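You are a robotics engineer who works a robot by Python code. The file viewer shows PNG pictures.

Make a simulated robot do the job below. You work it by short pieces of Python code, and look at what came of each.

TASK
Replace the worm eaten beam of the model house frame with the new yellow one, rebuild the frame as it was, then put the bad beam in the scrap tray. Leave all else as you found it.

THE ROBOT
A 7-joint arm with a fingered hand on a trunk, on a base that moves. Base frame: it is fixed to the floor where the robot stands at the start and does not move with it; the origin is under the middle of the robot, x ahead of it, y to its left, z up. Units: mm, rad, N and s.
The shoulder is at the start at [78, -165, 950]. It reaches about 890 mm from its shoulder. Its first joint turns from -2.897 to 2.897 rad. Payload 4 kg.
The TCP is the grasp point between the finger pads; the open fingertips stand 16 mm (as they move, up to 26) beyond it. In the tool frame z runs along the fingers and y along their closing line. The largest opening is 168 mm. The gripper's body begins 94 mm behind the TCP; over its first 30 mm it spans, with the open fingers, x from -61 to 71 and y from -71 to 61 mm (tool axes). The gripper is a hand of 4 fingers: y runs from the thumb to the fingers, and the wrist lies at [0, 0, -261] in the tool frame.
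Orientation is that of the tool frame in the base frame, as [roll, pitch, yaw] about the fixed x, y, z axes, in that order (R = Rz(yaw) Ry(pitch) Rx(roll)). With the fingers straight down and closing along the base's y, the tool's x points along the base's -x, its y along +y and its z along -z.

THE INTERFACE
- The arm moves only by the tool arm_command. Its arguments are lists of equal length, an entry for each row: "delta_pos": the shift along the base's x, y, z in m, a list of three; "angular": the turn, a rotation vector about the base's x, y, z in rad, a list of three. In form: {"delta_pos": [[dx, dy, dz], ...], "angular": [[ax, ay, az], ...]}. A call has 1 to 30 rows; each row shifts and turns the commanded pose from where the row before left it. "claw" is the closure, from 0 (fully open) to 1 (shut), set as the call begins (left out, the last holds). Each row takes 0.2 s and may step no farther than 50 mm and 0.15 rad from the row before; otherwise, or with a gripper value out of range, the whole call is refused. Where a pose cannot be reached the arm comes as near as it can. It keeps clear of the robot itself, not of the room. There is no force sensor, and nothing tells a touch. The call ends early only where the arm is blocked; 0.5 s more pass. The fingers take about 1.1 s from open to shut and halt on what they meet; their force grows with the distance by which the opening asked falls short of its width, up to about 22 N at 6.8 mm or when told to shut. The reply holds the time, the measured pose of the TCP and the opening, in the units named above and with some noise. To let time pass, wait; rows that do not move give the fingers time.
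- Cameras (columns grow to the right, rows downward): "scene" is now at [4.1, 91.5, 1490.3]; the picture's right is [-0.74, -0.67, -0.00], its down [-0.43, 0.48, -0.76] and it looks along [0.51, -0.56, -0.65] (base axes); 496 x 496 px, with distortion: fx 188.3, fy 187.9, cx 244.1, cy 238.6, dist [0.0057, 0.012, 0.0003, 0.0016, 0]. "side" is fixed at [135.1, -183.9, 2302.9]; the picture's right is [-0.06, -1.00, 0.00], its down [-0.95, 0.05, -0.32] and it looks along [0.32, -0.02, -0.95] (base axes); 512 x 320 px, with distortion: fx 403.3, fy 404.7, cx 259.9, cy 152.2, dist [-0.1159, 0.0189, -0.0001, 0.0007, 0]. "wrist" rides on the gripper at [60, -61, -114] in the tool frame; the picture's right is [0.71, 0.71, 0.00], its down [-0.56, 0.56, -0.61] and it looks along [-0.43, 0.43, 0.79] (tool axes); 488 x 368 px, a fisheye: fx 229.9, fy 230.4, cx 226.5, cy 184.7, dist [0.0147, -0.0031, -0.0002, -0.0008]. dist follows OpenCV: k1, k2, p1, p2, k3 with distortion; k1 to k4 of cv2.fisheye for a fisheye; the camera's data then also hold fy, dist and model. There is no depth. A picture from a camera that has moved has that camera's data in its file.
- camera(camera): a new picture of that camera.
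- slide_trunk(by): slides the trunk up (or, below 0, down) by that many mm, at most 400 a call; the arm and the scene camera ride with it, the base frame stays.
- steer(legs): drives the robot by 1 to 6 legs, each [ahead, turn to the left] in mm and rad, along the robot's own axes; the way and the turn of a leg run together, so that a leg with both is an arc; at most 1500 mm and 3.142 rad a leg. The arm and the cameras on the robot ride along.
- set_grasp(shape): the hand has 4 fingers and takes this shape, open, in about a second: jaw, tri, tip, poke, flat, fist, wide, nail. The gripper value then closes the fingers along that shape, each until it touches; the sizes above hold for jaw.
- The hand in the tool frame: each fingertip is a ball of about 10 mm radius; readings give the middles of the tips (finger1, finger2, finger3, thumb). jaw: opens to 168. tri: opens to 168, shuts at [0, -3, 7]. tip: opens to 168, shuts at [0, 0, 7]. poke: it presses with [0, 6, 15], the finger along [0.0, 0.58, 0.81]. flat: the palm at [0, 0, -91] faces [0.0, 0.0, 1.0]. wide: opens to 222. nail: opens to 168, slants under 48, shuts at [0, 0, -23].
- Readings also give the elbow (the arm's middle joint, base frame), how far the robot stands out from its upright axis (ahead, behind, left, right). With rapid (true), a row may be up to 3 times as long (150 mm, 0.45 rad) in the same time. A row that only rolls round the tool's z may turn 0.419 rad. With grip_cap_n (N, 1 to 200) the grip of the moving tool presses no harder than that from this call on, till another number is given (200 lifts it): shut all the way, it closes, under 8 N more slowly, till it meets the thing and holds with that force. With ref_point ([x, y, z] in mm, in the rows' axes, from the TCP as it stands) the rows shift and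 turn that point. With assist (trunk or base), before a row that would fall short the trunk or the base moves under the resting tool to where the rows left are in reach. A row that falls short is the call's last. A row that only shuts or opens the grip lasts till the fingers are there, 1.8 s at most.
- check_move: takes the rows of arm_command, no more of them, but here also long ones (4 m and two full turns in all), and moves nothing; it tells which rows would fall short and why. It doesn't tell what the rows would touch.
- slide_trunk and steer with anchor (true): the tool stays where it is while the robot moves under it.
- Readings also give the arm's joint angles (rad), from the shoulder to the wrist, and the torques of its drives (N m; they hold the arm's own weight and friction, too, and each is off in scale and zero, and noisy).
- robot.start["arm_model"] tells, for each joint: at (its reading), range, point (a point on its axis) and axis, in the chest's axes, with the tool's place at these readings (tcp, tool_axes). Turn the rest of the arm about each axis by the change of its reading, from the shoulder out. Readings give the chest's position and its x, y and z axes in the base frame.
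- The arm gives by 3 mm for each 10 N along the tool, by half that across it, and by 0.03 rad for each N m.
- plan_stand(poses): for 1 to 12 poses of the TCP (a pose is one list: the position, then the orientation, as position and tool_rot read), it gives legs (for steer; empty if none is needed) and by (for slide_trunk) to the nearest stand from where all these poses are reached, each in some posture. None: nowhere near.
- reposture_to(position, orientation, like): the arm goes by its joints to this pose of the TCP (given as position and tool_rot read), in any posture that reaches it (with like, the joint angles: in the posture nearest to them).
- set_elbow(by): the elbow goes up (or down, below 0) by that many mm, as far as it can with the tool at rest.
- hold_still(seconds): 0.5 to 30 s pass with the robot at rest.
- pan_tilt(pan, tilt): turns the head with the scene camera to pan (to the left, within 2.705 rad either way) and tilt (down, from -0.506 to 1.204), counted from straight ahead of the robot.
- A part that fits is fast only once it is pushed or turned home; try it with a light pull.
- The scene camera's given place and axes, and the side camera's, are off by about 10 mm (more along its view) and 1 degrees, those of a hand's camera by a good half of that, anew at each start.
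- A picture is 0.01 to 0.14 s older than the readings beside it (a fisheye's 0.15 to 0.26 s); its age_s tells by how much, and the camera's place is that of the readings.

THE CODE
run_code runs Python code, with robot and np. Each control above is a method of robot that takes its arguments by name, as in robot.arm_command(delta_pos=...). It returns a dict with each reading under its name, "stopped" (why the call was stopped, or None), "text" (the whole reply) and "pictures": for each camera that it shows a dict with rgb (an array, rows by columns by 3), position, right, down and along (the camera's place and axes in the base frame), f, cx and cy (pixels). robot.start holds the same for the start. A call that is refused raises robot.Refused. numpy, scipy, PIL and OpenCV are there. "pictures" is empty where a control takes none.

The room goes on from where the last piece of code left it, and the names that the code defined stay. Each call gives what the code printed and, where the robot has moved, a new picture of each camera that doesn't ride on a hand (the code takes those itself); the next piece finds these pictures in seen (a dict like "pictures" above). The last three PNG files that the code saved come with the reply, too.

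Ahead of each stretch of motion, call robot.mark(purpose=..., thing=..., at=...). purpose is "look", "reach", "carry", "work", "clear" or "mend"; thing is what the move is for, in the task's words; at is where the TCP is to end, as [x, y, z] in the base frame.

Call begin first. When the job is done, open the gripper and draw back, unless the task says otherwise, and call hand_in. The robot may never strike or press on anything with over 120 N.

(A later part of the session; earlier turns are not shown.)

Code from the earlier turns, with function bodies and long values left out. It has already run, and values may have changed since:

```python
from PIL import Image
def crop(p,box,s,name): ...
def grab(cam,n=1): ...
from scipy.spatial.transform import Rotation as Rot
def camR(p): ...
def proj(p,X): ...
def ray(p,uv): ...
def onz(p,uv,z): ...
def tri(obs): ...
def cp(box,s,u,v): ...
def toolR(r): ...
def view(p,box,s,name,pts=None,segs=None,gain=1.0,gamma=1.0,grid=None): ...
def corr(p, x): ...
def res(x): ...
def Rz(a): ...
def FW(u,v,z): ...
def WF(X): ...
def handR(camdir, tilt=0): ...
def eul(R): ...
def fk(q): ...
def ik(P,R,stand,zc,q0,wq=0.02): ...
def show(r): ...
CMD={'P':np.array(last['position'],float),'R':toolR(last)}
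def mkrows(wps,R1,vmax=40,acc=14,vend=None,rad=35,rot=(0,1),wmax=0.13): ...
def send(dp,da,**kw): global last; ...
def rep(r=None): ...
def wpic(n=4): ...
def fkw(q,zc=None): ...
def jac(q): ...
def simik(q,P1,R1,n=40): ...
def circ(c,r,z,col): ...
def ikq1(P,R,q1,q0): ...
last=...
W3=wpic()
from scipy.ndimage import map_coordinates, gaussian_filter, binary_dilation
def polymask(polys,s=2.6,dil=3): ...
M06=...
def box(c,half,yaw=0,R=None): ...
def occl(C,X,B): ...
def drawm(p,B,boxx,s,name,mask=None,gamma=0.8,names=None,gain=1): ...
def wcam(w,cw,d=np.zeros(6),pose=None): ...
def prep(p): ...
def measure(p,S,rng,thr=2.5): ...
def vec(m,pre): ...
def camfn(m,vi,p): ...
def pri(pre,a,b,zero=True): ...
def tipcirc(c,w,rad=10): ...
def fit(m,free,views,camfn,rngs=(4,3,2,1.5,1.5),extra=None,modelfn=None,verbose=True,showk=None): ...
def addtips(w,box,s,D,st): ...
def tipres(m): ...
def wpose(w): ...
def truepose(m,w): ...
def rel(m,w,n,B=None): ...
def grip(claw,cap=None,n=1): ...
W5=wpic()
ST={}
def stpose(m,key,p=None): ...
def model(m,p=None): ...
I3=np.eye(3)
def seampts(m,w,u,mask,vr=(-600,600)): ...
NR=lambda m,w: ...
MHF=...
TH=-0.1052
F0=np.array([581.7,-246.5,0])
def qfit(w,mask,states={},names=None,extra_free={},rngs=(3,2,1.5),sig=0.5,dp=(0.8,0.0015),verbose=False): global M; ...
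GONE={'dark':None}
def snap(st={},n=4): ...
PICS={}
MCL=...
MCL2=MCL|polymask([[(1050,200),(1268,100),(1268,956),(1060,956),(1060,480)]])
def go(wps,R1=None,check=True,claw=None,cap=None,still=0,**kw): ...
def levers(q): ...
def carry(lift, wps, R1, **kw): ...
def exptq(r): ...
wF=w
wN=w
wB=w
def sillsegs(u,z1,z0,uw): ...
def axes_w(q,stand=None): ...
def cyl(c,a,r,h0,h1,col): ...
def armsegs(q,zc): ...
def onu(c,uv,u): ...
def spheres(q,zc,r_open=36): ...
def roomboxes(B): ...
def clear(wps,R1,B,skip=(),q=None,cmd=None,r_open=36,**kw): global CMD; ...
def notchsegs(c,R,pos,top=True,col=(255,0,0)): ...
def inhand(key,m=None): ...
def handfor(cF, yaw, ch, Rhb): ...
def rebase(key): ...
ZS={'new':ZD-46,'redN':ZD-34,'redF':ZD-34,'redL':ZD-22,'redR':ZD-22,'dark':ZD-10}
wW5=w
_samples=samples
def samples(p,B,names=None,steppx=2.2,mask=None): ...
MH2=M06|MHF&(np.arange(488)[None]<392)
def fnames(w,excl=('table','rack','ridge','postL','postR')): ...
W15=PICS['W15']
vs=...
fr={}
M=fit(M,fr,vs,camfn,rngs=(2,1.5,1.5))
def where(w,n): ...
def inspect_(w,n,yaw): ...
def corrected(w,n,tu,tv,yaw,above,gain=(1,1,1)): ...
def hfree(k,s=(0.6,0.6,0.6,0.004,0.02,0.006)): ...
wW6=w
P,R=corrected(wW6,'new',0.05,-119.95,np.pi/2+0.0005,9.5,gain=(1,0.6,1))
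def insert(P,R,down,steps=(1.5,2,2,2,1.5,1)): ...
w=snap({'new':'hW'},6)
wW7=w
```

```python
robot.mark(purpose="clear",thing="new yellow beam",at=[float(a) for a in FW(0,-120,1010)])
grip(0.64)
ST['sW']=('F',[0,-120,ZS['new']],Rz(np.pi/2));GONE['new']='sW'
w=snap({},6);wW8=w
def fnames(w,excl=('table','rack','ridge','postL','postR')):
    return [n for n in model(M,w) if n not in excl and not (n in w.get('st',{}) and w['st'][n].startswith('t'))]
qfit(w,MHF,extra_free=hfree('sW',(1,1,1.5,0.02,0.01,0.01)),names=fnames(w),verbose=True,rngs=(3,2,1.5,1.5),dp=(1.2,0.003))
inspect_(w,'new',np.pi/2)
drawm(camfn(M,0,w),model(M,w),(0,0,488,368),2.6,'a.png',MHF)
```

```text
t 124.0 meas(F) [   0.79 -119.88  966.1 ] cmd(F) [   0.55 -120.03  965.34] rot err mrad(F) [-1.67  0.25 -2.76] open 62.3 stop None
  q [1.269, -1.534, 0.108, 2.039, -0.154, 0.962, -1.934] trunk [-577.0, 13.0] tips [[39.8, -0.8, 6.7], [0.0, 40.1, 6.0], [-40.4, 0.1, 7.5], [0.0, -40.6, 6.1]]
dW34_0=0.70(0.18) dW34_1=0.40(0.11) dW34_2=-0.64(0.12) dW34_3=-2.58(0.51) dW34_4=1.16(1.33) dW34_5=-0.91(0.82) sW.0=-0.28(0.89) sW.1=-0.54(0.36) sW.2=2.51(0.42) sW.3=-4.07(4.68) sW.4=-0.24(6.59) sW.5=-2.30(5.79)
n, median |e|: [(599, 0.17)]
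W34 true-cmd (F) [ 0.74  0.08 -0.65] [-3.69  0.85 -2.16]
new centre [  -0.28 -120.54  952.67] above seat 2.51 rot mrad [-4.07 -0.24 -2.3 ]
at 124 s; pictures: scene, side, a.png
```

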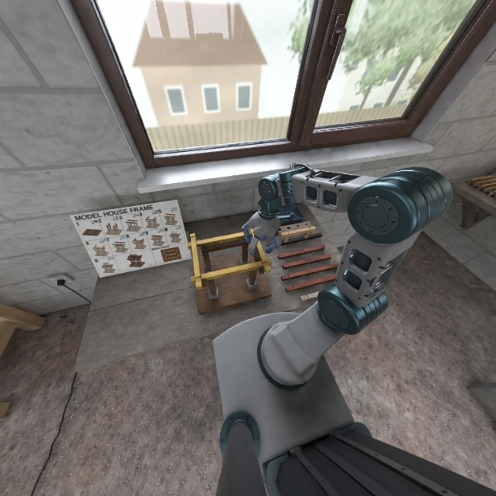

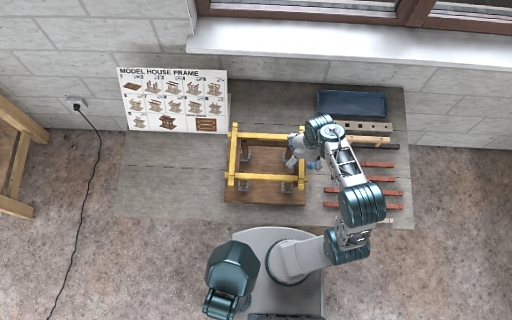

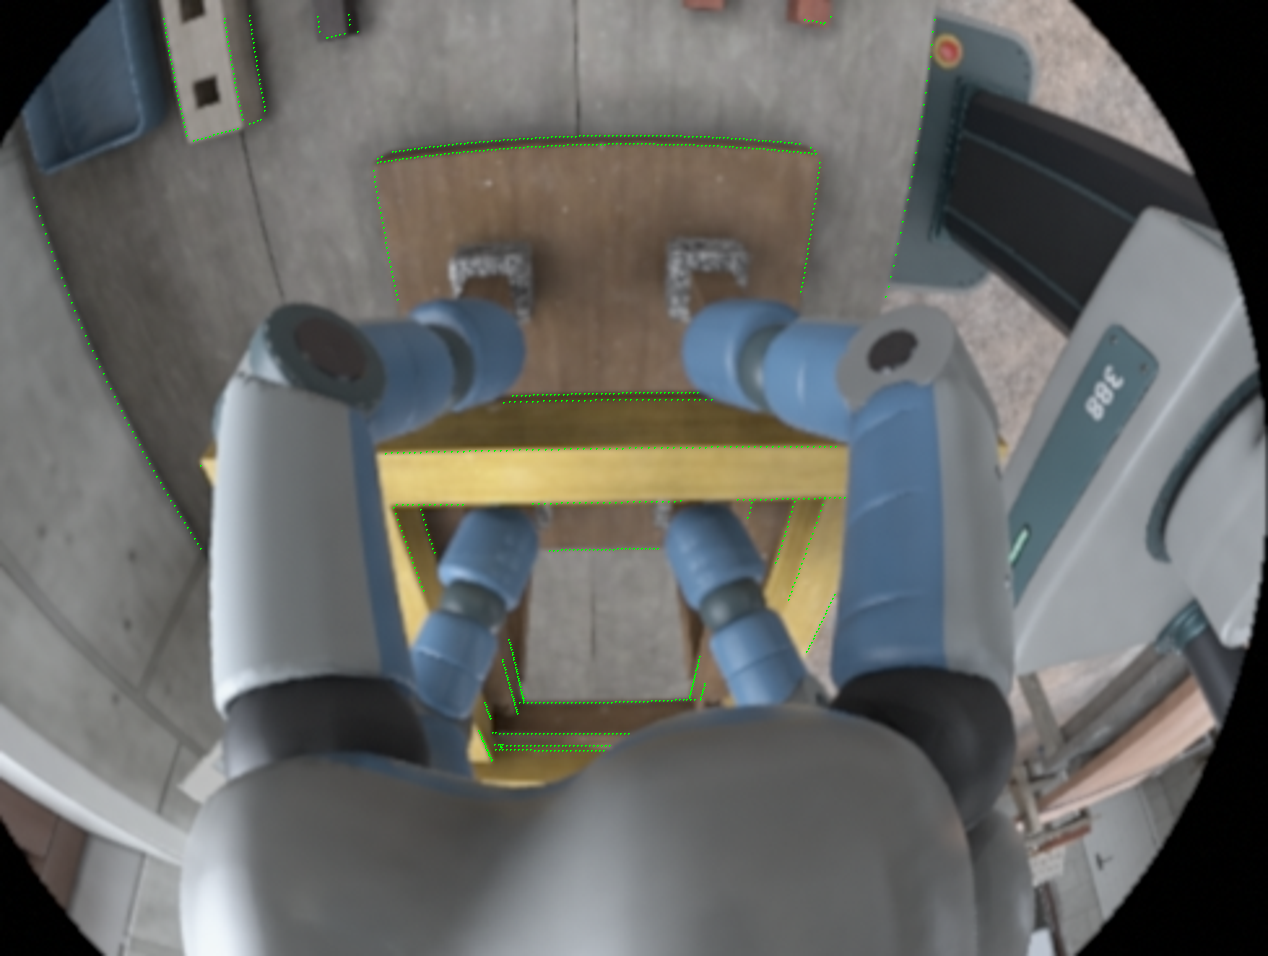

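```python
def tryfit(vs,fr,rngs=(2,1.5,1.5)): return fit(M,fr,vs,camfn,rngs=rngs,showk=True)
for w_,n,mk,lat in ((wB,'yelR',MHF,'.v'),(wF,'redF',MH2,'.u'),(wN,'redN',MH2,'.u'),(W15,'redL',MH2,'.v'),(PICS['W11'],'redR',MH2,'.v'),(W5,'dark',MCL,'.u')):
    if n=='dark': continue
    w_['st']={k:v for k,v in w_['st'].items()}
    tryfit([(w_,mk,0.5,[n])],{n+lat:(0,3),n+'.z':(0,3),n+'.a':(0,5),n+('.u' if lat=='.v' else '.v'):(0,1)})
S7=grab('side',10);S7['st']=dict(GONE);S7['id']='S7'
view(S7,(222,115,322,200),12,'a.png',gamma=0.9)
a=view(wW8,(70,150,100,200),14,None,gamma=0.7);b=view(wW8,(370,150,400,200),14,None,gamma=0.7)
im=Image.new('RGB',(850,700));im.paste(a,(0,0));im.paste(b,(430,0));im.save('b.png')
```

```text
yelR.v=-1.87(0.30) yelR.z=3.01(0.42) yelR.a=-0.94(1.31) yelR.u=0.00(1.00)
n, median |e|: [(156, 0.12)]
redF.u=0.26(0.12) redF.z=-0.05(0.17) redF.a=-2.95(0.57) redF.v=-0.30(0.23)
n, median |e|: [(196, 0.2)]
redN.u=0.74(0.13) redN.z=-0.70(0.17) redN.a=-2.19(0.55) redN.v=-0.03(0.23)
n, median |e|: [(224, 0.33)]
redL.v=0.21(0.11) redL.z=0.05(0.15) redL.a=1.54(0.79) redL.u=0.04(0.17)
n, median |e|: [(176, 0.14)]
redR.v=-0.50(0.12) redR.z=0.70(0.15) redR.a=0.82(0.80) redR.u=-0.29(0.16)
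n, median |e|: [(174, 0.27)]
at 124 s; pictures: a.png, b.png
```

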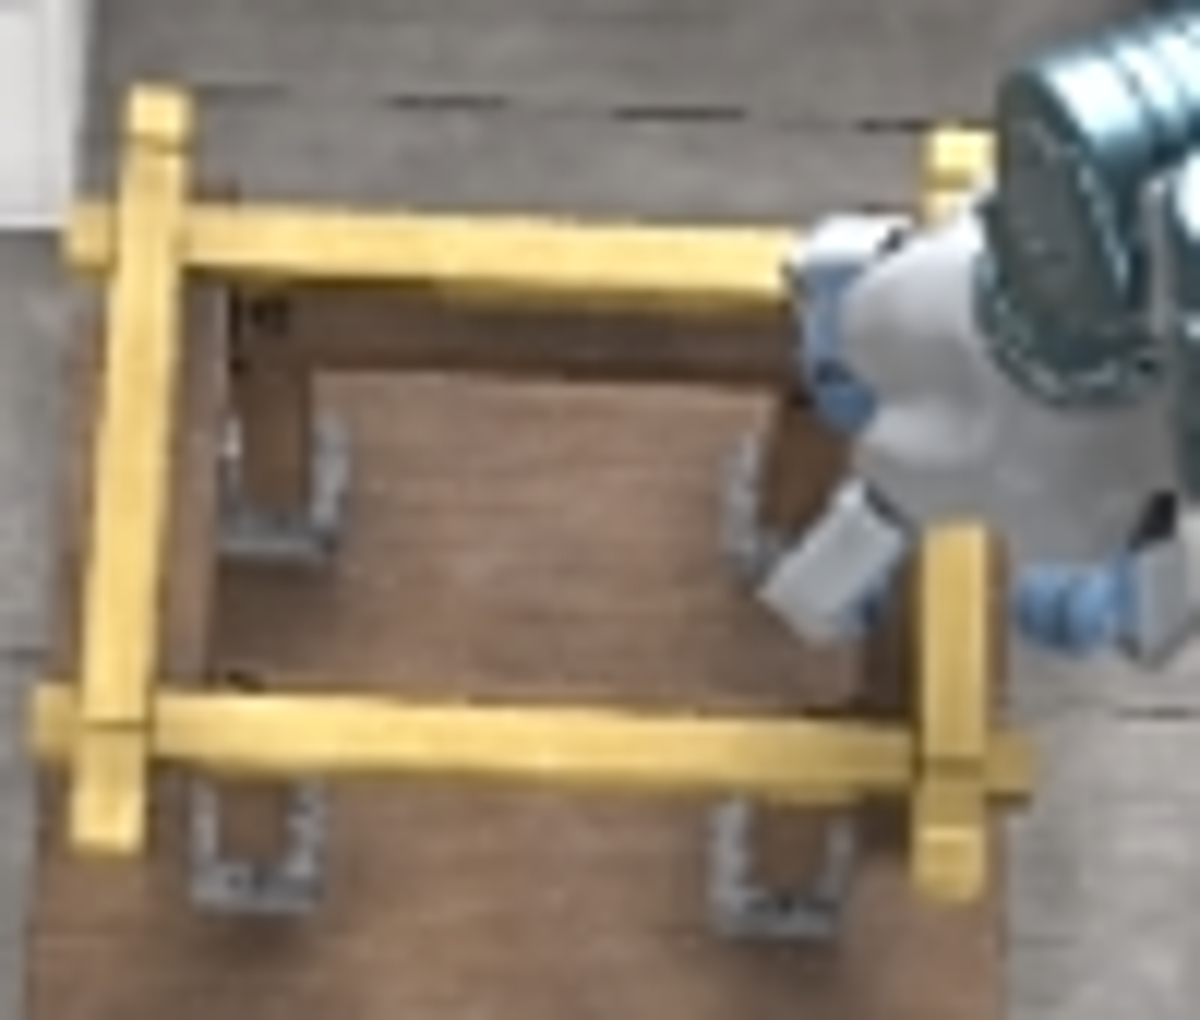

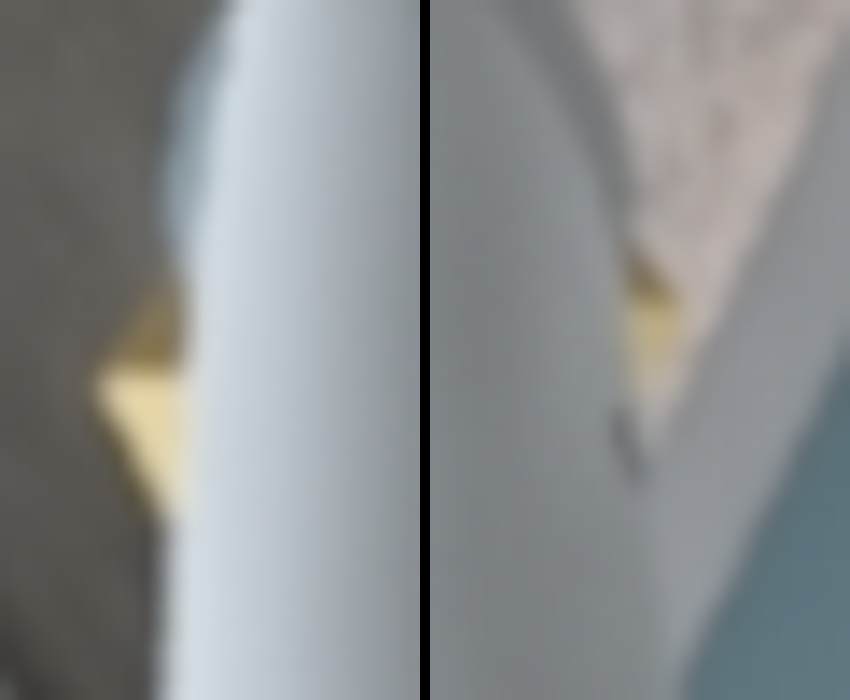

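```python
robot.mark(purpose="reach",thing="near long red beam",at=[float(a) for a in FW(-115.5,-394.5,741.5)])
go([FW(0,-122,1015),FW(-50,-205,1020)],handR(180),vmax=30,acc=14,vend=10,rad=25,rot=(0.15,1),wmax=0.145,still=1)
w=snap({},6);wW9=w
M['sW.1']=0.8;M['sW.2']=0.5
qfit(w,MH2,names=fnames(w),rngs=(3,2,1.5))
vs=[(wW9,MH2,0.5,fnames(wW9)),(wW8,MHF,0.5,fnames(wW8))]
fr=hfree('sW',(1,1,1.5,0.01,0.01,0.01))
for w_,*_ in vs: fr.update(pri('d%s_'%w_['id'],0.8,0.002))
for n in 'yelF yelN yelL'.split(): fr.update({n+'.u':(0,0.5),n+'.v':(0,0.5),n+'.a':(0,4)})
M=fit(M,fr,vs,camfn,rngs=(2,1.5,1.5))
inspect_(w,'new',np.pi/2)
drawm(camfn(M,0,w),model(M,w),(0,0,488,368),2.6,'a.png',MH2)
view(w,(260,40,360,230),5,'b.png',gamma=0.9)
```

```text
17 rows
t 127.8 meas(F) [ -49.08 -202.77 1019.8 ] cmd(F) [ -50. -205. 1020.] rot err mrad(F) [-3.96 -1.7  -2.  ] open 62.0 stop None
  q [1.321, -1.475, -0.169, 2.135, 0.009, 1.176, -0.627] trunk [-577.0, 13.0] tips [[39.8, -0.8, 6.7], [0.0, 40.1, 6.0], [-40.4, 0.1, 7.5], [0.0, -40.6, 6.1]]
  tq [0.25, -0.18, -6.53, -6.06, -0.08, 0.06, 0.0]
W35 true-cmd (F) [ 0.63  2.72 -1.11] [-3.71 -0.3  -1.63]
sW.0=0.22(0.24) sW.1=-0.50(0.26) sW.2=2.58(0.35) sW.3=-2.79(3.86) sW.4=-0.81(4.38) sW.5=-2.10(2.95) yelF.u=0.22(0.15) yelF.v=0.00(0.50) yelF.a=3.26(1.50) yelN.u=0.19(0.12) yelN.v=0.01(0.25) yelN.a=-1.11(1.13) yelL.u=-0.12(0.44) yelL.v=0.33(0.24) yelL.a=0.02(2.97)
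n, median |e|: [(979, 0.19), (601, 0.17)]
new centre [   0.22 -120.5   952.74] above seat 2.58 rot mrad [-2.79 -0.81 -2.1 ]
at 128 s; pictures: scene, side, a.png, b.png
```

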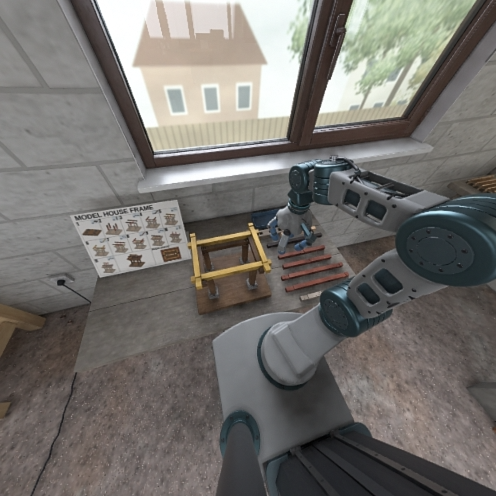

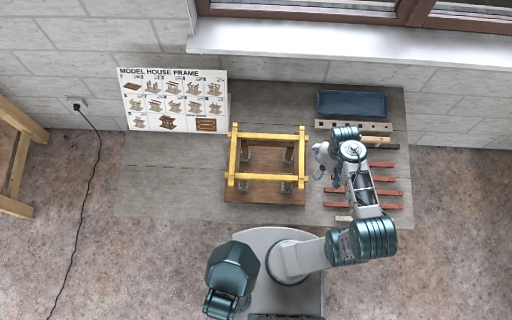

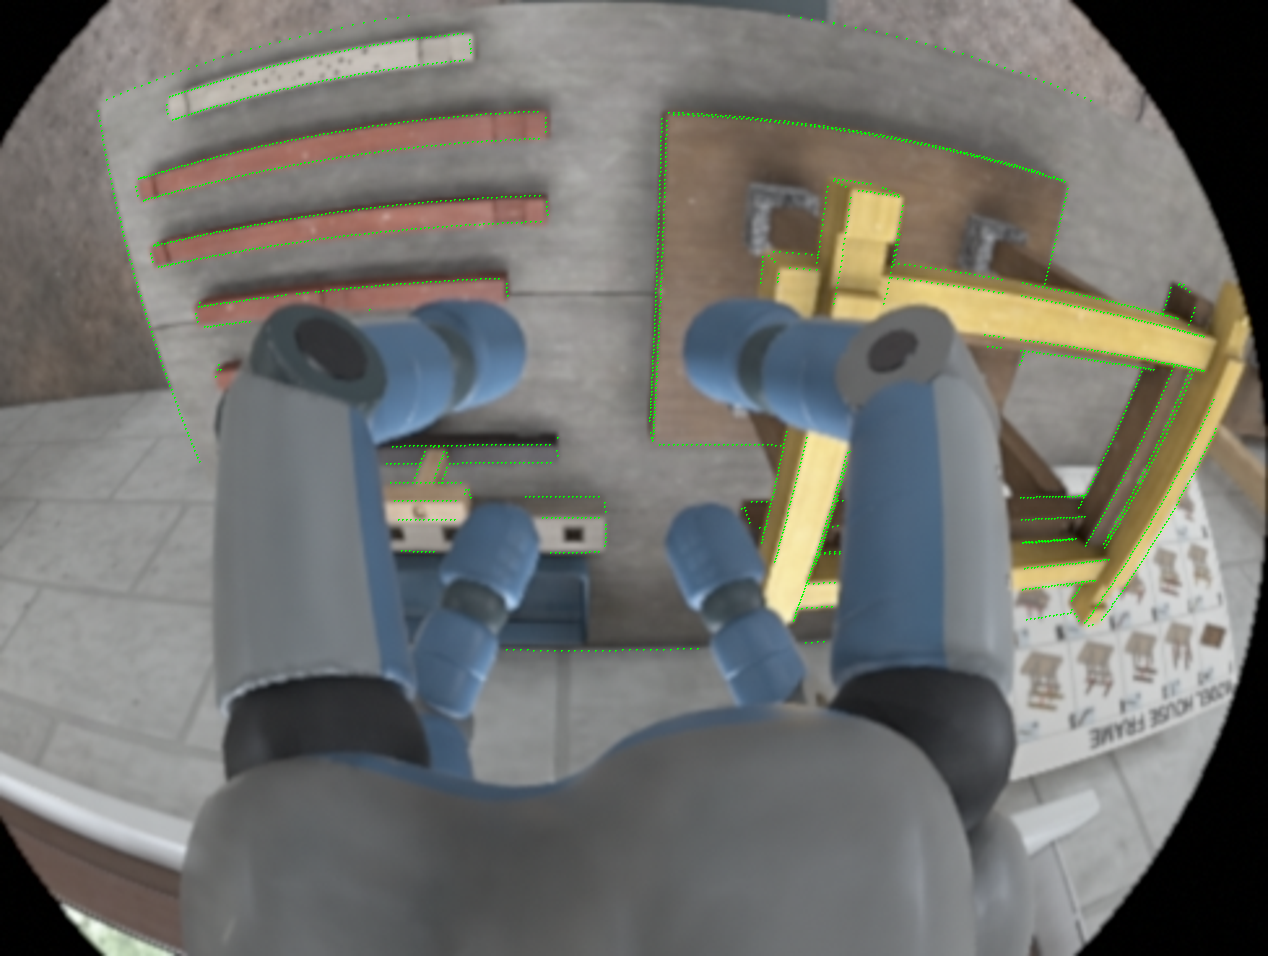

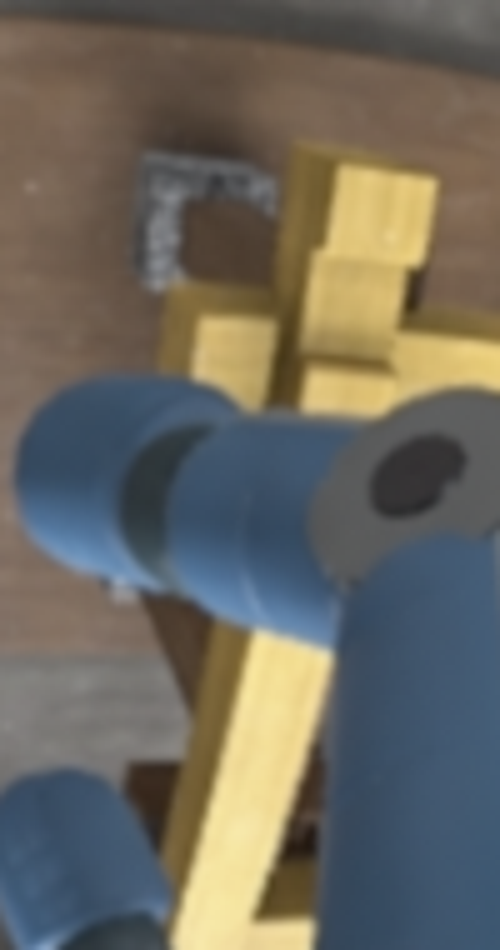

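```python
def rect(w,fn,xs,ys,name=None,s=1,gamma=0.9):
    c=camfn(M,0,w);X,Y=np.meshgrid(xs,ys);P=fn(X.ravel(),Y.ravel());Pw=F0+P@Rz(TH).T;uv=proj(c,Pw)
    a=np.stack([map_coordinates(w['rgbf'][...,k],[uv[:,1],uv[:,0]],order=3,mode='nearest') for k in range(3)],-1).reshape(len(ys),len(xs),3)
    if name: Image.fromarray((255*(np.clip(a,0,255)/255)**gamma).astype(np.uint8)).save(name)
    return a
xs=np.arange(-130,130,0.2);zs=np.arange(975,920,-0.2)
a=rect(wW9,lambda u,z:np.c_[u,0*u-129,z],xs,zs,'a.png')
def edgesz(a,x0,x1):
    pr=a[:,(xs>x0)&(xs<x1)].mean(1);g=np.linalg.norm(pr[4:]-pr[:-4],axis=1);zz=zs[2:-2]
    return [(round(zz[i],1),round(g[i],1)) for i in range(1,len(g)-1) if g[i]>g[i-1] and g[i]>=g[i+1] and g[i]>3]
for x0,x1 in ((-112,-104),(-96,-88),(-77,-71),(10,30),(40,60),(68,78)): print(x0,x1,edgesz(a,x0,x1))
c=camfn(M,0,wW9);sg=[]
for dz,col in ((0,(0,255,0)),(2.5,(255,0,0))): sg+=[(FW(115,-129,960.2+dz),FW(115,-111,960.2+dz),col),(FW(-115,-129,960.2+dz),FW(-115,-111,960.2+dz),col)]
view(c,(285,205,325,250),20,'b.png',segs=sg);view(c,(310,60,355,125),14,'c.png',segs=sg)
```

```text
-112 -104 [(np.float64(962.2), np.float64(35.3)), (np.float64(942.2), np.float64(3.9)), (np.float64(937.0), np.float64(3.3))]
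-96 -88 [(np.float64(963.6), np.float64(5.9)), (np.float64(957.2), np.float64(30.5)), (np.float64(951.6), np.float64(4.0)), (np.float64(941.4), np.float64(6.4))]
-77 -71 [(np.float64(969.0), np.float64(11.4)), (np.float64(962.0), np.float64(24.5)), (np.float64(954.0), np.float64(3.6)), (np.float64(946.6), np.float64(26.1))]
10 30 [(np.float64(961.4), np.float64(31.9)), (np.float64(934.8), np.float64(4.8))]
40 60 [(np.float64(972.6), np.float64(7.1)), (np.float64(960.6), np.float64(26.4)), (np.float64(954.6), np.float64(5.4)), (np.float64(939.8), np.float64(6.7))]
68 78 [(np.float64(961.4), np.float64(3.8)), (np.float64(949.6), np.float64(3.2)), (np.float64(938.6), np.float64(5.8))]
at 128 s; pictures: a.png, b.png, c.png
```

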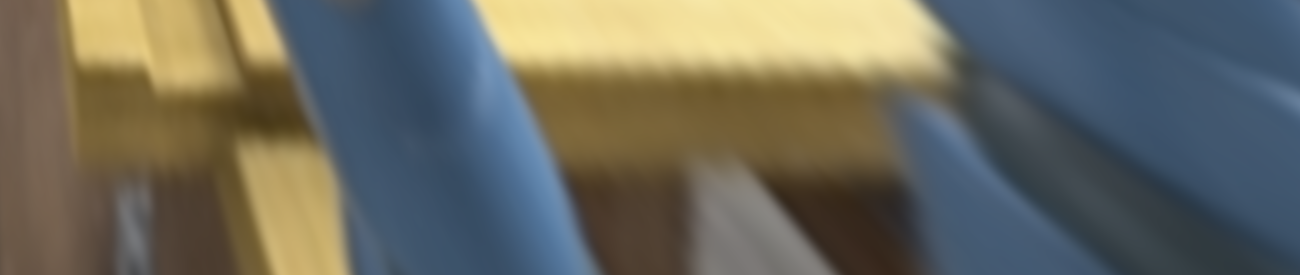

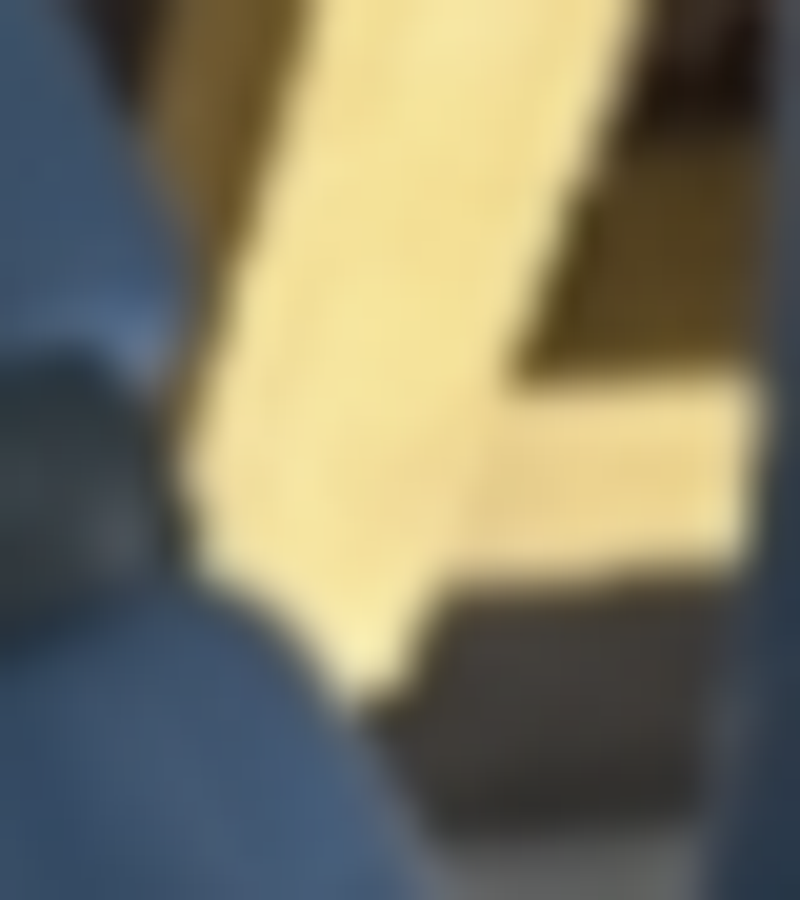

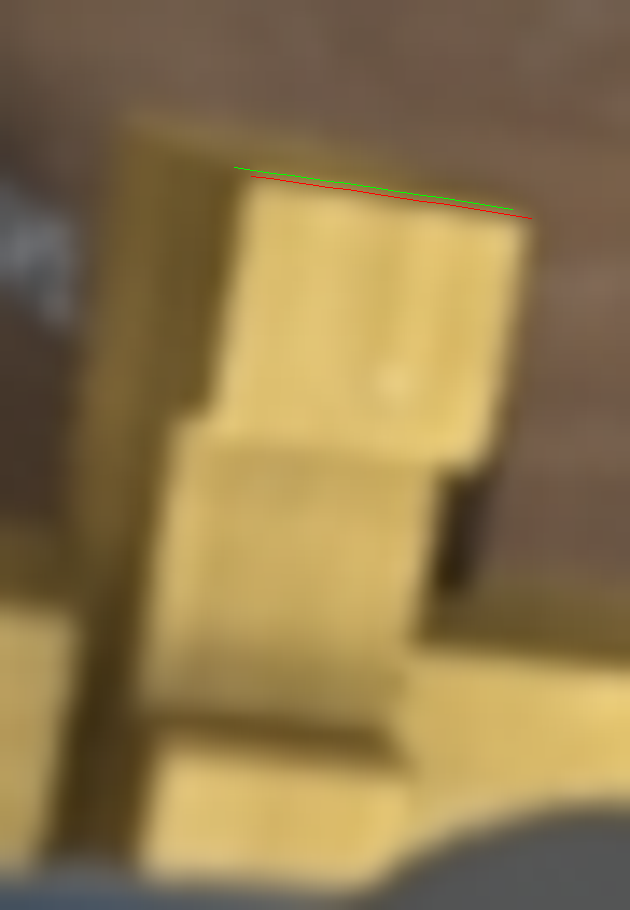

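```python
def planeedge(w,plane,val,xs,ys,ranges,thr=3):
    fn={'v':lambda a,z:np.c_[a,0*a+val,z],'u':lambda a,z:np.c_[0*a+val,a,z],'z':lambda a,b:np.c_[a,b,0*a+val]}[plane]
    a=rect(w,fn,xs,ys)
    for x0,x1 in ranges:
        pr=a[:,(xs>x0)&(xs<x1)].mean(1);g=np.linalg.norm(pr[4:]-pr[:-4],axis=1);zz=ys[2:-2]
        print('  ',x0,x1,[(float(round(zz[i],1)),int(g[i])) for i in range(1,len(g)-1) if g[i]>g[i-1] and g[i]>=g[i+1] and g[i]>thr])
    return a
xs=np.arange(-130,130,0.5)
for nm,w_ in (('W33',wW7),('W34',wW8),('old',wB)):
    print(nm,'cam',WF(camfn(M,0,w_)['position']))
    planeedge(w_,'z',960.2,xs,np.arange(-150,-100,0.1),[(-112,-104),(-6,6),(104,112)],thr=1.5)
print('W35',WF(camfn(M,0,wW9)['position']))
planeedge(wW9,'z',960.2,xs,np.arange(-150,-100,0.1),[(-112,-104),(10,30),(40,55)],thr=1.5)
print('long beam ends')
for nm,w_ in (('W31',wW5),('W32',wW6),('W33',wW7),('W35',wW9)):
    print(nm);planeedge(w_,'z',948.2,xs,np.arange(-165,-125,0.1),[(-82,-76),(76,82)],thr=1.5)
```

```text
W33 cam [   3.16 -219.61 1073.52]
   -112 -104 [(-147.9, 6), (-146.2, 4), (-139.1, 3), (-135.2, 9), (-131.4, 9), (-128.2, 19), (-123.0, 1), (-120.4, 2), (-119.2, 2), (-117.0, 3), (-114.3, 3), (-110.1, 5), (-102.2, 3)]
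   -6 6 [(-143.4, 19), (-141.3, 3), (-139.8, 1), (-137.0, 1), (-135.3, 1), (-127.5, 36), (-124.3, 2), (-114.5, 2), (-111.9, 1), (-109.1, 18)]
   104 112 [(-135.6, 2), (-134.1, 3), (-130.0, 1), (-127.4, 35), (-124.6, 2), (-118.0, 1), (-115.2, 1), (-112.7, 1), (-108.7, 33), (-106.1, 3), (-101.3, 8)]
W34 cam [   3.37 -219.56 1072.49]
   -112 -104 [(-148.2, 3), (-146.5, 3), (-143.9, 2), (-138.2, 4), (-133.6, 2), (-131.0, 5), (-128.2, 3), (-125.9, 1)]
   -6 6 [(-143.5, 21), (-141.9, 10), (-135.1, 1), (-127.3, 33), (-124.3, 2), (-116.3, 2), (-114.7, 2), (-111.9, 2), (-108.9, 21)]
   104 112 [(-138.5, 4), (-135.2, 6), (-132.1, 6), (-127.9, 11), (-124.9, 2), (-122.7, 2), (-121.4, 2), (-119.2, 2), (-115.2, 2), (-112.5, 2), (-108.8, 2), (-106.2, 2), (-103.7, 1)]
old cam [   4.6  -209.14 1081.07]
   -112 -104 [(-148.5, 3), (-146.2, 2), (-141.4, 8), (-138.2, 4), (-136.4, 2), (-133.3, 1)]
   -6 6 [(-146.8, 1), (-140.6, 6), (-135.8, 2), (-133.2, 5), (-131.5, 5), (-128.8, 40), (-123.2, 1), (-119.4, 10), (-116.7, 9), (-110.6, 30)]
   104 112 [(-133.9, 8), (-128.8, 22), (-118.1, 1), (-115.3, 1), (-111.9, 1), (-110.3, 1), (-108.0, 1), (-105.1, 1), (-103.0, 1), (-100.9, 1)]
W35 [-139.02 -206.12 1135.05]
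   -112 -104 [(-149.5, 6), (-147.0, 4), (-142.4, 7), (-140.7, 2), (-139.5, 3), (-137.9, 9), (-136.3, 6), (-132.8, 4), (-130.2, 2), (-128.2, 38), (-125.9, 1), (-123.7, 2), (-121.0, 2), (-119.5, 3), (-117.4, 5), (-114.7, 4), (-112.7, 2), (-109.9, 30), (-107.8, 2)]
   10 30 [(-147.3, 3), (-142.8, 3), (-142.0, 3), (-139.7, 4), (-136.9, 14), (-131.7, 2), (-128.5, 35), (-122.3, 1), (-115.5, 1), (-109.3, 35), (-106.0, 2), (-101.3, 6)]
   40 55 [(-141.7, 1), (-134.4, 3), (-131.4, 8), (-128.6, 33), (-125.4, 1), (-122.9, 1), (-109.7, 31), (-106.6, 2)]
long beam ends
W31
   -82 -76 [(-158.0, 6), (-156.1, 6), (-153.6, 3), (-150.6, 2), (-148.3, 7), (-144.3, 10), (-141.8, 1), (-140.4, 1), (-131.2, 5)]
   76 82 [(-157.0, 1), (-147.7, 5), (-146.6, 5), (-144.3, 29), (-135.2, 1), (-132.3, 33)]
W32
   -82 -76 [(-163.0, 3), (-160.5, 2), (-158.1, 3), (-152.5, 3), (-148.3, 9), (-144.7, 5), (-143.2, 3), (-134.2, 1), (-127.8, 2)]
   76 82 [(-164.7, 1), (-156.3, 1), (-149.0, 4), (-147.0, 4), (-146.1, 4), (-144.2, 32), (-141.4, 9), (-138.5, 4), (-132.0, 4), (-128.2, 10)]
W33
   -82 -76 [(-163.7, 3), (-162.3, 3), (-160.8, 4), (-158.1, 2), (-154.4, 2), (-151.9, 2), (-147.8, 10), (-144.2, 11), (-142.0, 7), (-135.0, 5), (-131.7, 2), (-129.9, 1), (-125.8, 1)]
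   76 82 [(-157.5, 1), (-153.9, 1), (-150.6, 2), (-149.2, 3), (-147.5, 4), (-145.9, 3), (-143.9, 34), (-138.2, 18), (-135.3, 5), (-132.8, 2), (-131.8, 2), (-129.9, 2), (-127.2, 1)]
W35
   -82 -76 [(-164.4, 2), (-152.6, 1), (-150.5, 5), (-144.4, 27), (-142.0, 1), (-139.5, 2), (-136.0, 2), (-133.9, 2), (-129.5, 29)]
   76 82 [(-159.7, 16), (-154.0, 27), (-128.1, 3)]
at 128 s; pictures: none, as the robot has not moved
```

```python
for k in ('tN','tF','tL','tR','tD','tB'):
    kind,c,R=ST[k];ST[k]=(kind,np.array([c[0],c[1],726.3]),R)
def tfree(k): return hfree(k,(2,2,0.3,0.001,0.002,0.01))
fr={}
for k in ('tN','tF','tL','tR','tD','tB'): fr.update(tfree(k))
M=fit(M,fr,[(wW9,MH2,0.5,['redN','redF','redL','redR','dark','yelR'])],camfn,rngs=(3,2,1.5),verbose=False)
for k in ('tN','tF','tL','tR','tD','tB'): print(k,WF(stpose(M,k)[0]),M[k+'.5']*1000)
c=WF(stpose(M,'tN')[0])
go([FW(-100,-370,940),FW(c[0],c[1],820),FW(c[0],c[1],741)],Rz(-0.003)@handR(180),vmax=45,acc=16,vend=5,rad=70,still=1)
w=snap({},4);wp=w
qfit(w,MH2,extra_free=tfree('tN'),names=['redN','redF','redL','yelR','base','table'],rngs=(3,2,1.5),verbose=True)
print(rel(M,w,'redN',model(M,w)))
drawm(camfn(M,0,w),model(M,w),(0,60,488,320),2.6,'a.png',MH2)
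```

```text
tN [-114.32 -394.07  726.26] 2.3040236722718257
tF [ -58.17 -394.61  726.33] -8.165075279316474
tL [  -1.94 -395.63  726.29] -9.43225855244789
tR [  56.  -395.   726.3] 0.0
tD [ 139.2  -394.51  726.32] -3.827932873100059
tB [-170.34 -392.75  726.28] -4.321380238001082
16 rows
t 131.0 meas(F) [-113.15 -394.06  740.3 ] cmd(F) [-114.32 -394.07  741.  ] rot err mrad(F) [-2.54 -0.28  1.  ] open 62.0 stop None
  q [1.635, -1.117, 0.686, 2.239, 0.003, 0.213, -1.293] trunk [-577.0, 13.0] tips [[39.8, -0.8, 6.7], [0.0, 40.1, 6.0], [-40.4, 0.1, 7.5], [0.0, -40.6, 6.1]]
  tq [0.43, -0.25, -12.63, -2.01, 0.11, -0.08, -0.06]
dW36_0=1.36(0.03) dW36_1=0.12(0.17) dW36_2=0.51(0.07) dW36_3=-0.41(0.55) dW36_4=1.15(0.65) dW36_5=1.87(0.34) tN.0=1.22(0.11) tN.1=1.63(0.32) tN.2=-0.31(0.15) tN.3=-0.03(0.98) tN.4=0.45(1.89) tN.5=1.97(0.96)
n, median |e|: [(1086, 0.37)]
W36 true-cmd (F) [ 2.14  0.56 -0.05] [-2.07  1.08  2.68]
(array([ -2.07,   0.67, -14.96]), array([ 2.04, -0.63,  2.29]))
at 131 s; pictures: scene, side, a.png
```

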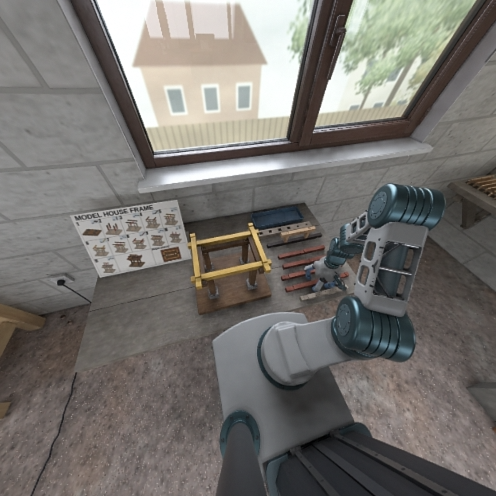

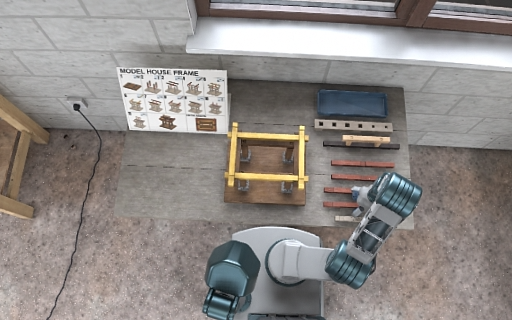

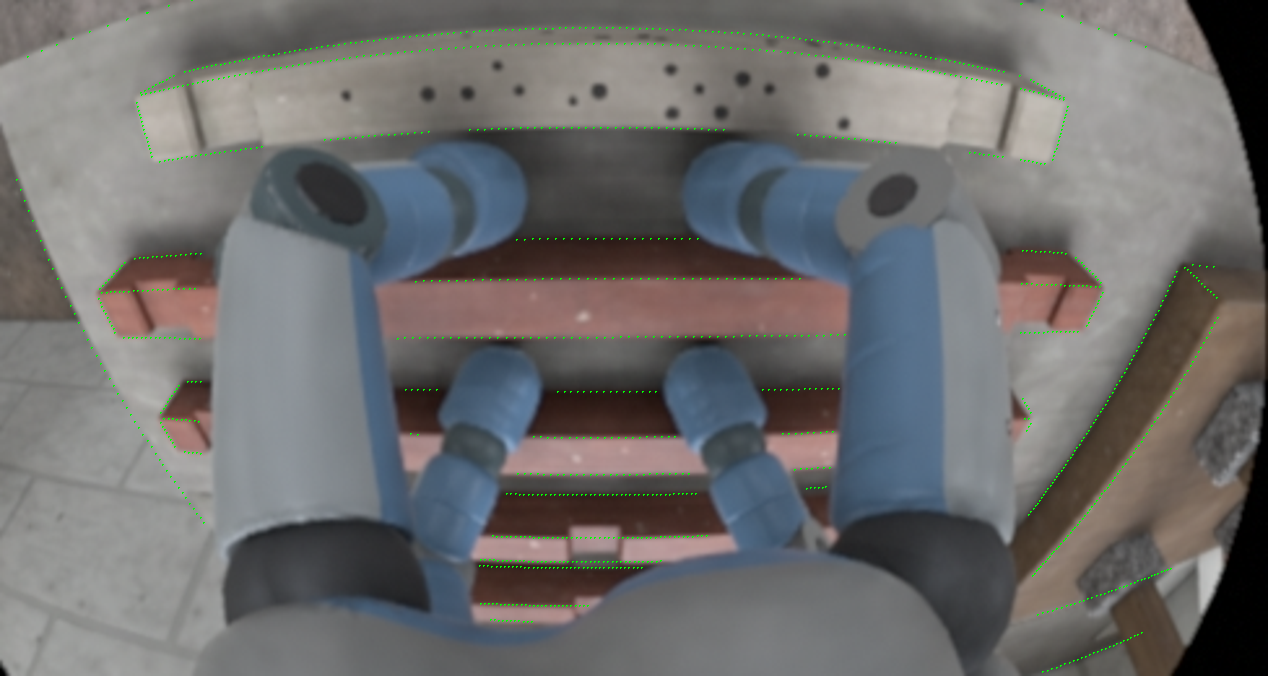

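```python
grip(1.0,9);assert 20<last['opening']<36
robot.mark(purpose="carry",thing="near long red beam",at=[float(a) for a in FW(-90,0,977)])
ST['hN2']=('hand',[-1.7,0.7,-13.9],I3)
P,R=handfor([-90,0,ZS['redN']+32],-0.001,*inhand('hN2'));print(WF(P))
def carry(wps,R1,still=1,pre=(2,4,7,10),**kw):
    P0=CMD['P'].copy();pre=np.array([[0,0,s/1000] for s in pre]);CMD['P']=P0+pre.sum(0)*1000
    dp,da=mkrows(wps,R1,**kw);CMD['P']=P0
    dp=np.r_[pre,dp,np.zeros((still,3))];da=np.r_[np.zeros_like(pre),da,np.zeros((still,3))]
    c=robot.check_move(delta_pos=dp[:30].tolist(),angular=da[:30].tolist())
    if 'every row is in reach' not in c['text']: print(c['text']);raise RuntimeError('short')
    r=send(dp,da);print(len(dp),'rows');rep(r);print('  tq',r['joint torques'],'expected',exptq(r));return r
carry([FW(-114,-394,860),FW(-85,-394,1030),FW(-88,-60,1030),P],R,vmax=46,acc=20,vend=6,rad=70)
GONE['redN']=None
w=snap({'redN':'hN2'},6);wa=w
qfit(w,MCL,extra_free=hfree('hN2',(1.5,1,1,0.005,0.02,0.01)),names=fnames(w,('table','rack','base','ridge','postL','postR')),verbose=True)
inspect_(w,'redN',0)
drawm(camfn(M,0,w),model(M,w),(0,0,488,368),2.6,'a.png',MCL)
```

```text
t 133.0 meas(F) [-113.46 -393.99  740.5 ] cmd(F) [-114.32 -394.07  741.  ] rot err mrad(F) [-2.54 -0.28  1.  ] open 29.3 stop None
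  q [1.635, -1.117, 0.686, 2.241, 0.003, 0.213, -1.292] trunk [-577.0, 13.0] tips [[22.9, -0.2, 6.1], [0.1, 22.9, 5.4], [-21.5, -0.6, 5.6], [-0.2, -23.7, 6.1]]
[ -88.3    -0.7  1008.07]
24 rows
t 138.3 meas(F) [ -89.39   -1.9  1010.  ] cmd(F) [ -88.3    -0.7  1008.07] rot err mrad(F) [ 1.    0.42 -1.99] open 28.8 stop None
  q [0.942, -1.833, -0.131, 2.131, -0.003, 1.141, 0.124] trunk [-577.0, 13.0] tips [[21.9, 1.0, 5.8], [0.1, 22.7, 5.1], [-21.5, -0.6, 5.6], [0.7, -22.6, 5.4]]
  tq [-0.76, 0.38, -6.55, -6.69, -0.1, 0.06, 0.02] expected (np.float64(-6.99), np.float64(-6.11))
dW37_0=0.32(0.12) dW37_1=-0.77(0.22) dW37_2=0.20(0.18) dW37_3=-1.06(1.29) dW37_4=1.76(0.94) dW37_5=1.40(0.81) hN2.0=0.17(0.28) hN2.1=1.16(0.67) hN2.2=0.01(0.42) hN2.3=6.16(3.25) hN2.4=13.90(8.09) hN2.5=-7.74(2.33)
n, median |e|: [(468, 0.39)]
W37 true-cmd (F) [-0.04 -0.9   1.77] [-1.06  2.5   0.45]
redN centre [-89.91   0.25 995.95] above seat 33.78 rot mrad [ 5.09 16.4  -8.3 ]
at 138 s; pictures: scene, side, a.png
```

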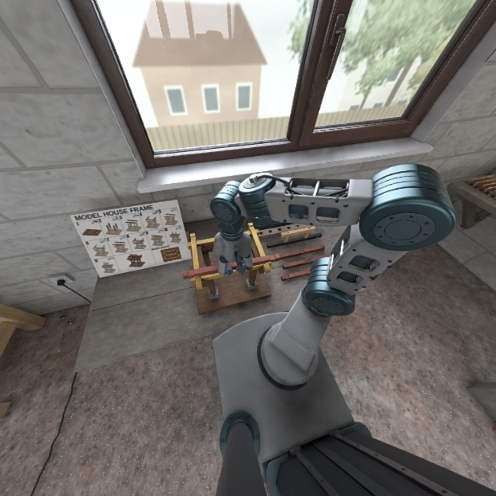

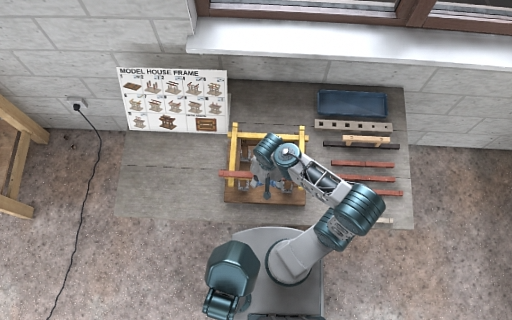

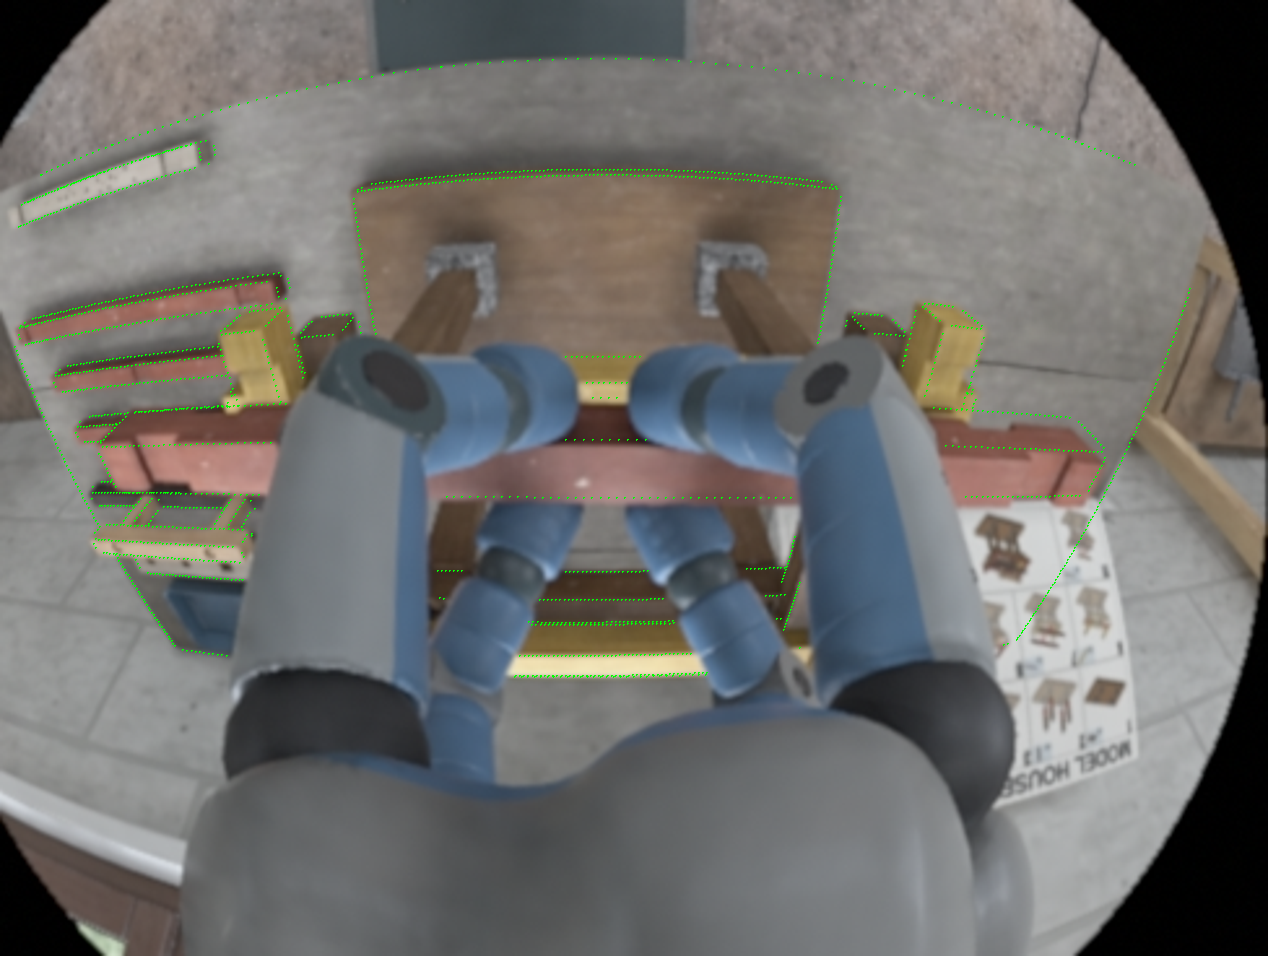

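```python
def score(m,w,n,mask):
    c=camfn(m,0,w);S=samples(c,model(m,w),[n],mask=mask);prep(w)
    uv=np.array([s[3] for s in S]);nr=np.array([s[4] for s in S])
    f=lambda Q:np.stack([map_coordinates(g,[Q[:,1],Q[:,0]],order=1) for g in w['g']],-1)
    return np.mean(np.linalg.norm(f(uv+nr*0.8)-f(uv-nr*0.8),axis=1))
def fithand(w,n,key,mask,sg=(1.5,1,1,0.005,0.02,0.015)):
    global M
    rebase(key);best=None
    for da in (-2,-1,0,1,2):
        for yw in (-0.024,-0.012,0,0.012,0.024):
            m=dict(M);m[key+'.0']=da;m[key+'.5']=yw;s=score(m,w,n,mask)
            if best is None or s>best[0]: best=(s,m)
    M=fit(best[1],hfree(key,sg),[(w,mask,0.5,[n])],camfn,rngs=(3,2,1.5,1.5),verbose=False)
    c,R=inhand(key);print('in hand',c,Rot.from_matrix(R).as_rotvec()*1000,'score %.1f'%score(M,w,n,mask))
ST['hN2']=('hand',[0,1.0,-13.9],I3)
for i in range(6): M['hN2.%d'%i]=0.
fithand(wa,'redN','hN2',MCL)
# base board from low and high views
NB=('table','rack','base','ridge','postL','postR')
vs=[(wa,MCL,0.5,[n for n in fnames(wa,NB) if n!='redN']),(wW9,MH2,0.5,fnames(wW9,NB)),(wW8,MHF,0.5,fnames(wW8,NB))]
fr=hfree('sW',(1,1,1.5,0.01,0.01,0.01))
for w_,*_ in vs: fr.update(pri('d%s_'%w_['id'],1,0.002))
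for n in 'yelF yelN yelL'.split(): fr.update({n+'.u':(0,0.5),n+'.v':(0,0.5),n+'.a':(0,4)})
M=fit(M,fr,vs,camfn,rngs=(2,1.5,1.5),showk=True)
inspect_(wa,'new',np.pi/2);inspect_(wa,'redN',0)
drawm(camfn(M,0,wa),model(M,wa),(30,100,150,210),10,'a.png',MCL)
drawm(camfn(M,0,wa),model(M,wa),(315,100,435,210),10,'b.png',MCL)
```

```text
in hand [ -0.02   2.43 -13.12] [  9.39  17.39 -23.59] score 47.0
sW.0=0.53(0.20) sW.1=0.12(0.23) sW.2=1.64(0.34) sW.3=-1.62(3.83) sW.4=-4.73(3.60) sW.5=-4.09(2.38) dW37_0=0.65(0.17) dW37_1=-0.55(0.30) dW37_2=-0.55(0.26) dW37_3=-1.04(1.62) dW37_4=0.07(1.29) dW37_5=1.02(1.11) dW35_0=0.14(0.27) dW35_1=1.44(0.17) dW35_2=-1.16(0.43) dW35_3=-1.40(1.07) dW35_4=-2.63(1.16) dW35_5=-0.02(0.94) dW34_0=0.77(0.22) dW34_1=0.76(0.18) dW34_2=-1.21(0.27) dW34_3=-0.77(1.09) dW34_4=-0.22(1.53) dW34_5=-0.13(1.10) yelF.u=0.21(0.15) yelF.v=0.00(0.50) yelF.a=2.13(1.64) yelN.u=0.26(0.11) yelN.v=0.22(0.22) yelN.a=-0.92(1.16) yelL.u=0.13(0.23) yelL.v=0.12(0.20) yelL.a=2.34(2.26)
n, median |e|: [(315, 0.28), (703, 0.16), (403, 0.17)]
new centre [   0.53 -119.88  951.81] above seat 1.64 rot mrad [-1.62 -4.73 -4.09]
redN centre [-88.07   1.06 995.96] above seat 33.79 rot mrad [  8.53  18.2  -24.53]
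at 138 s; pictures: a.png, b.png
```

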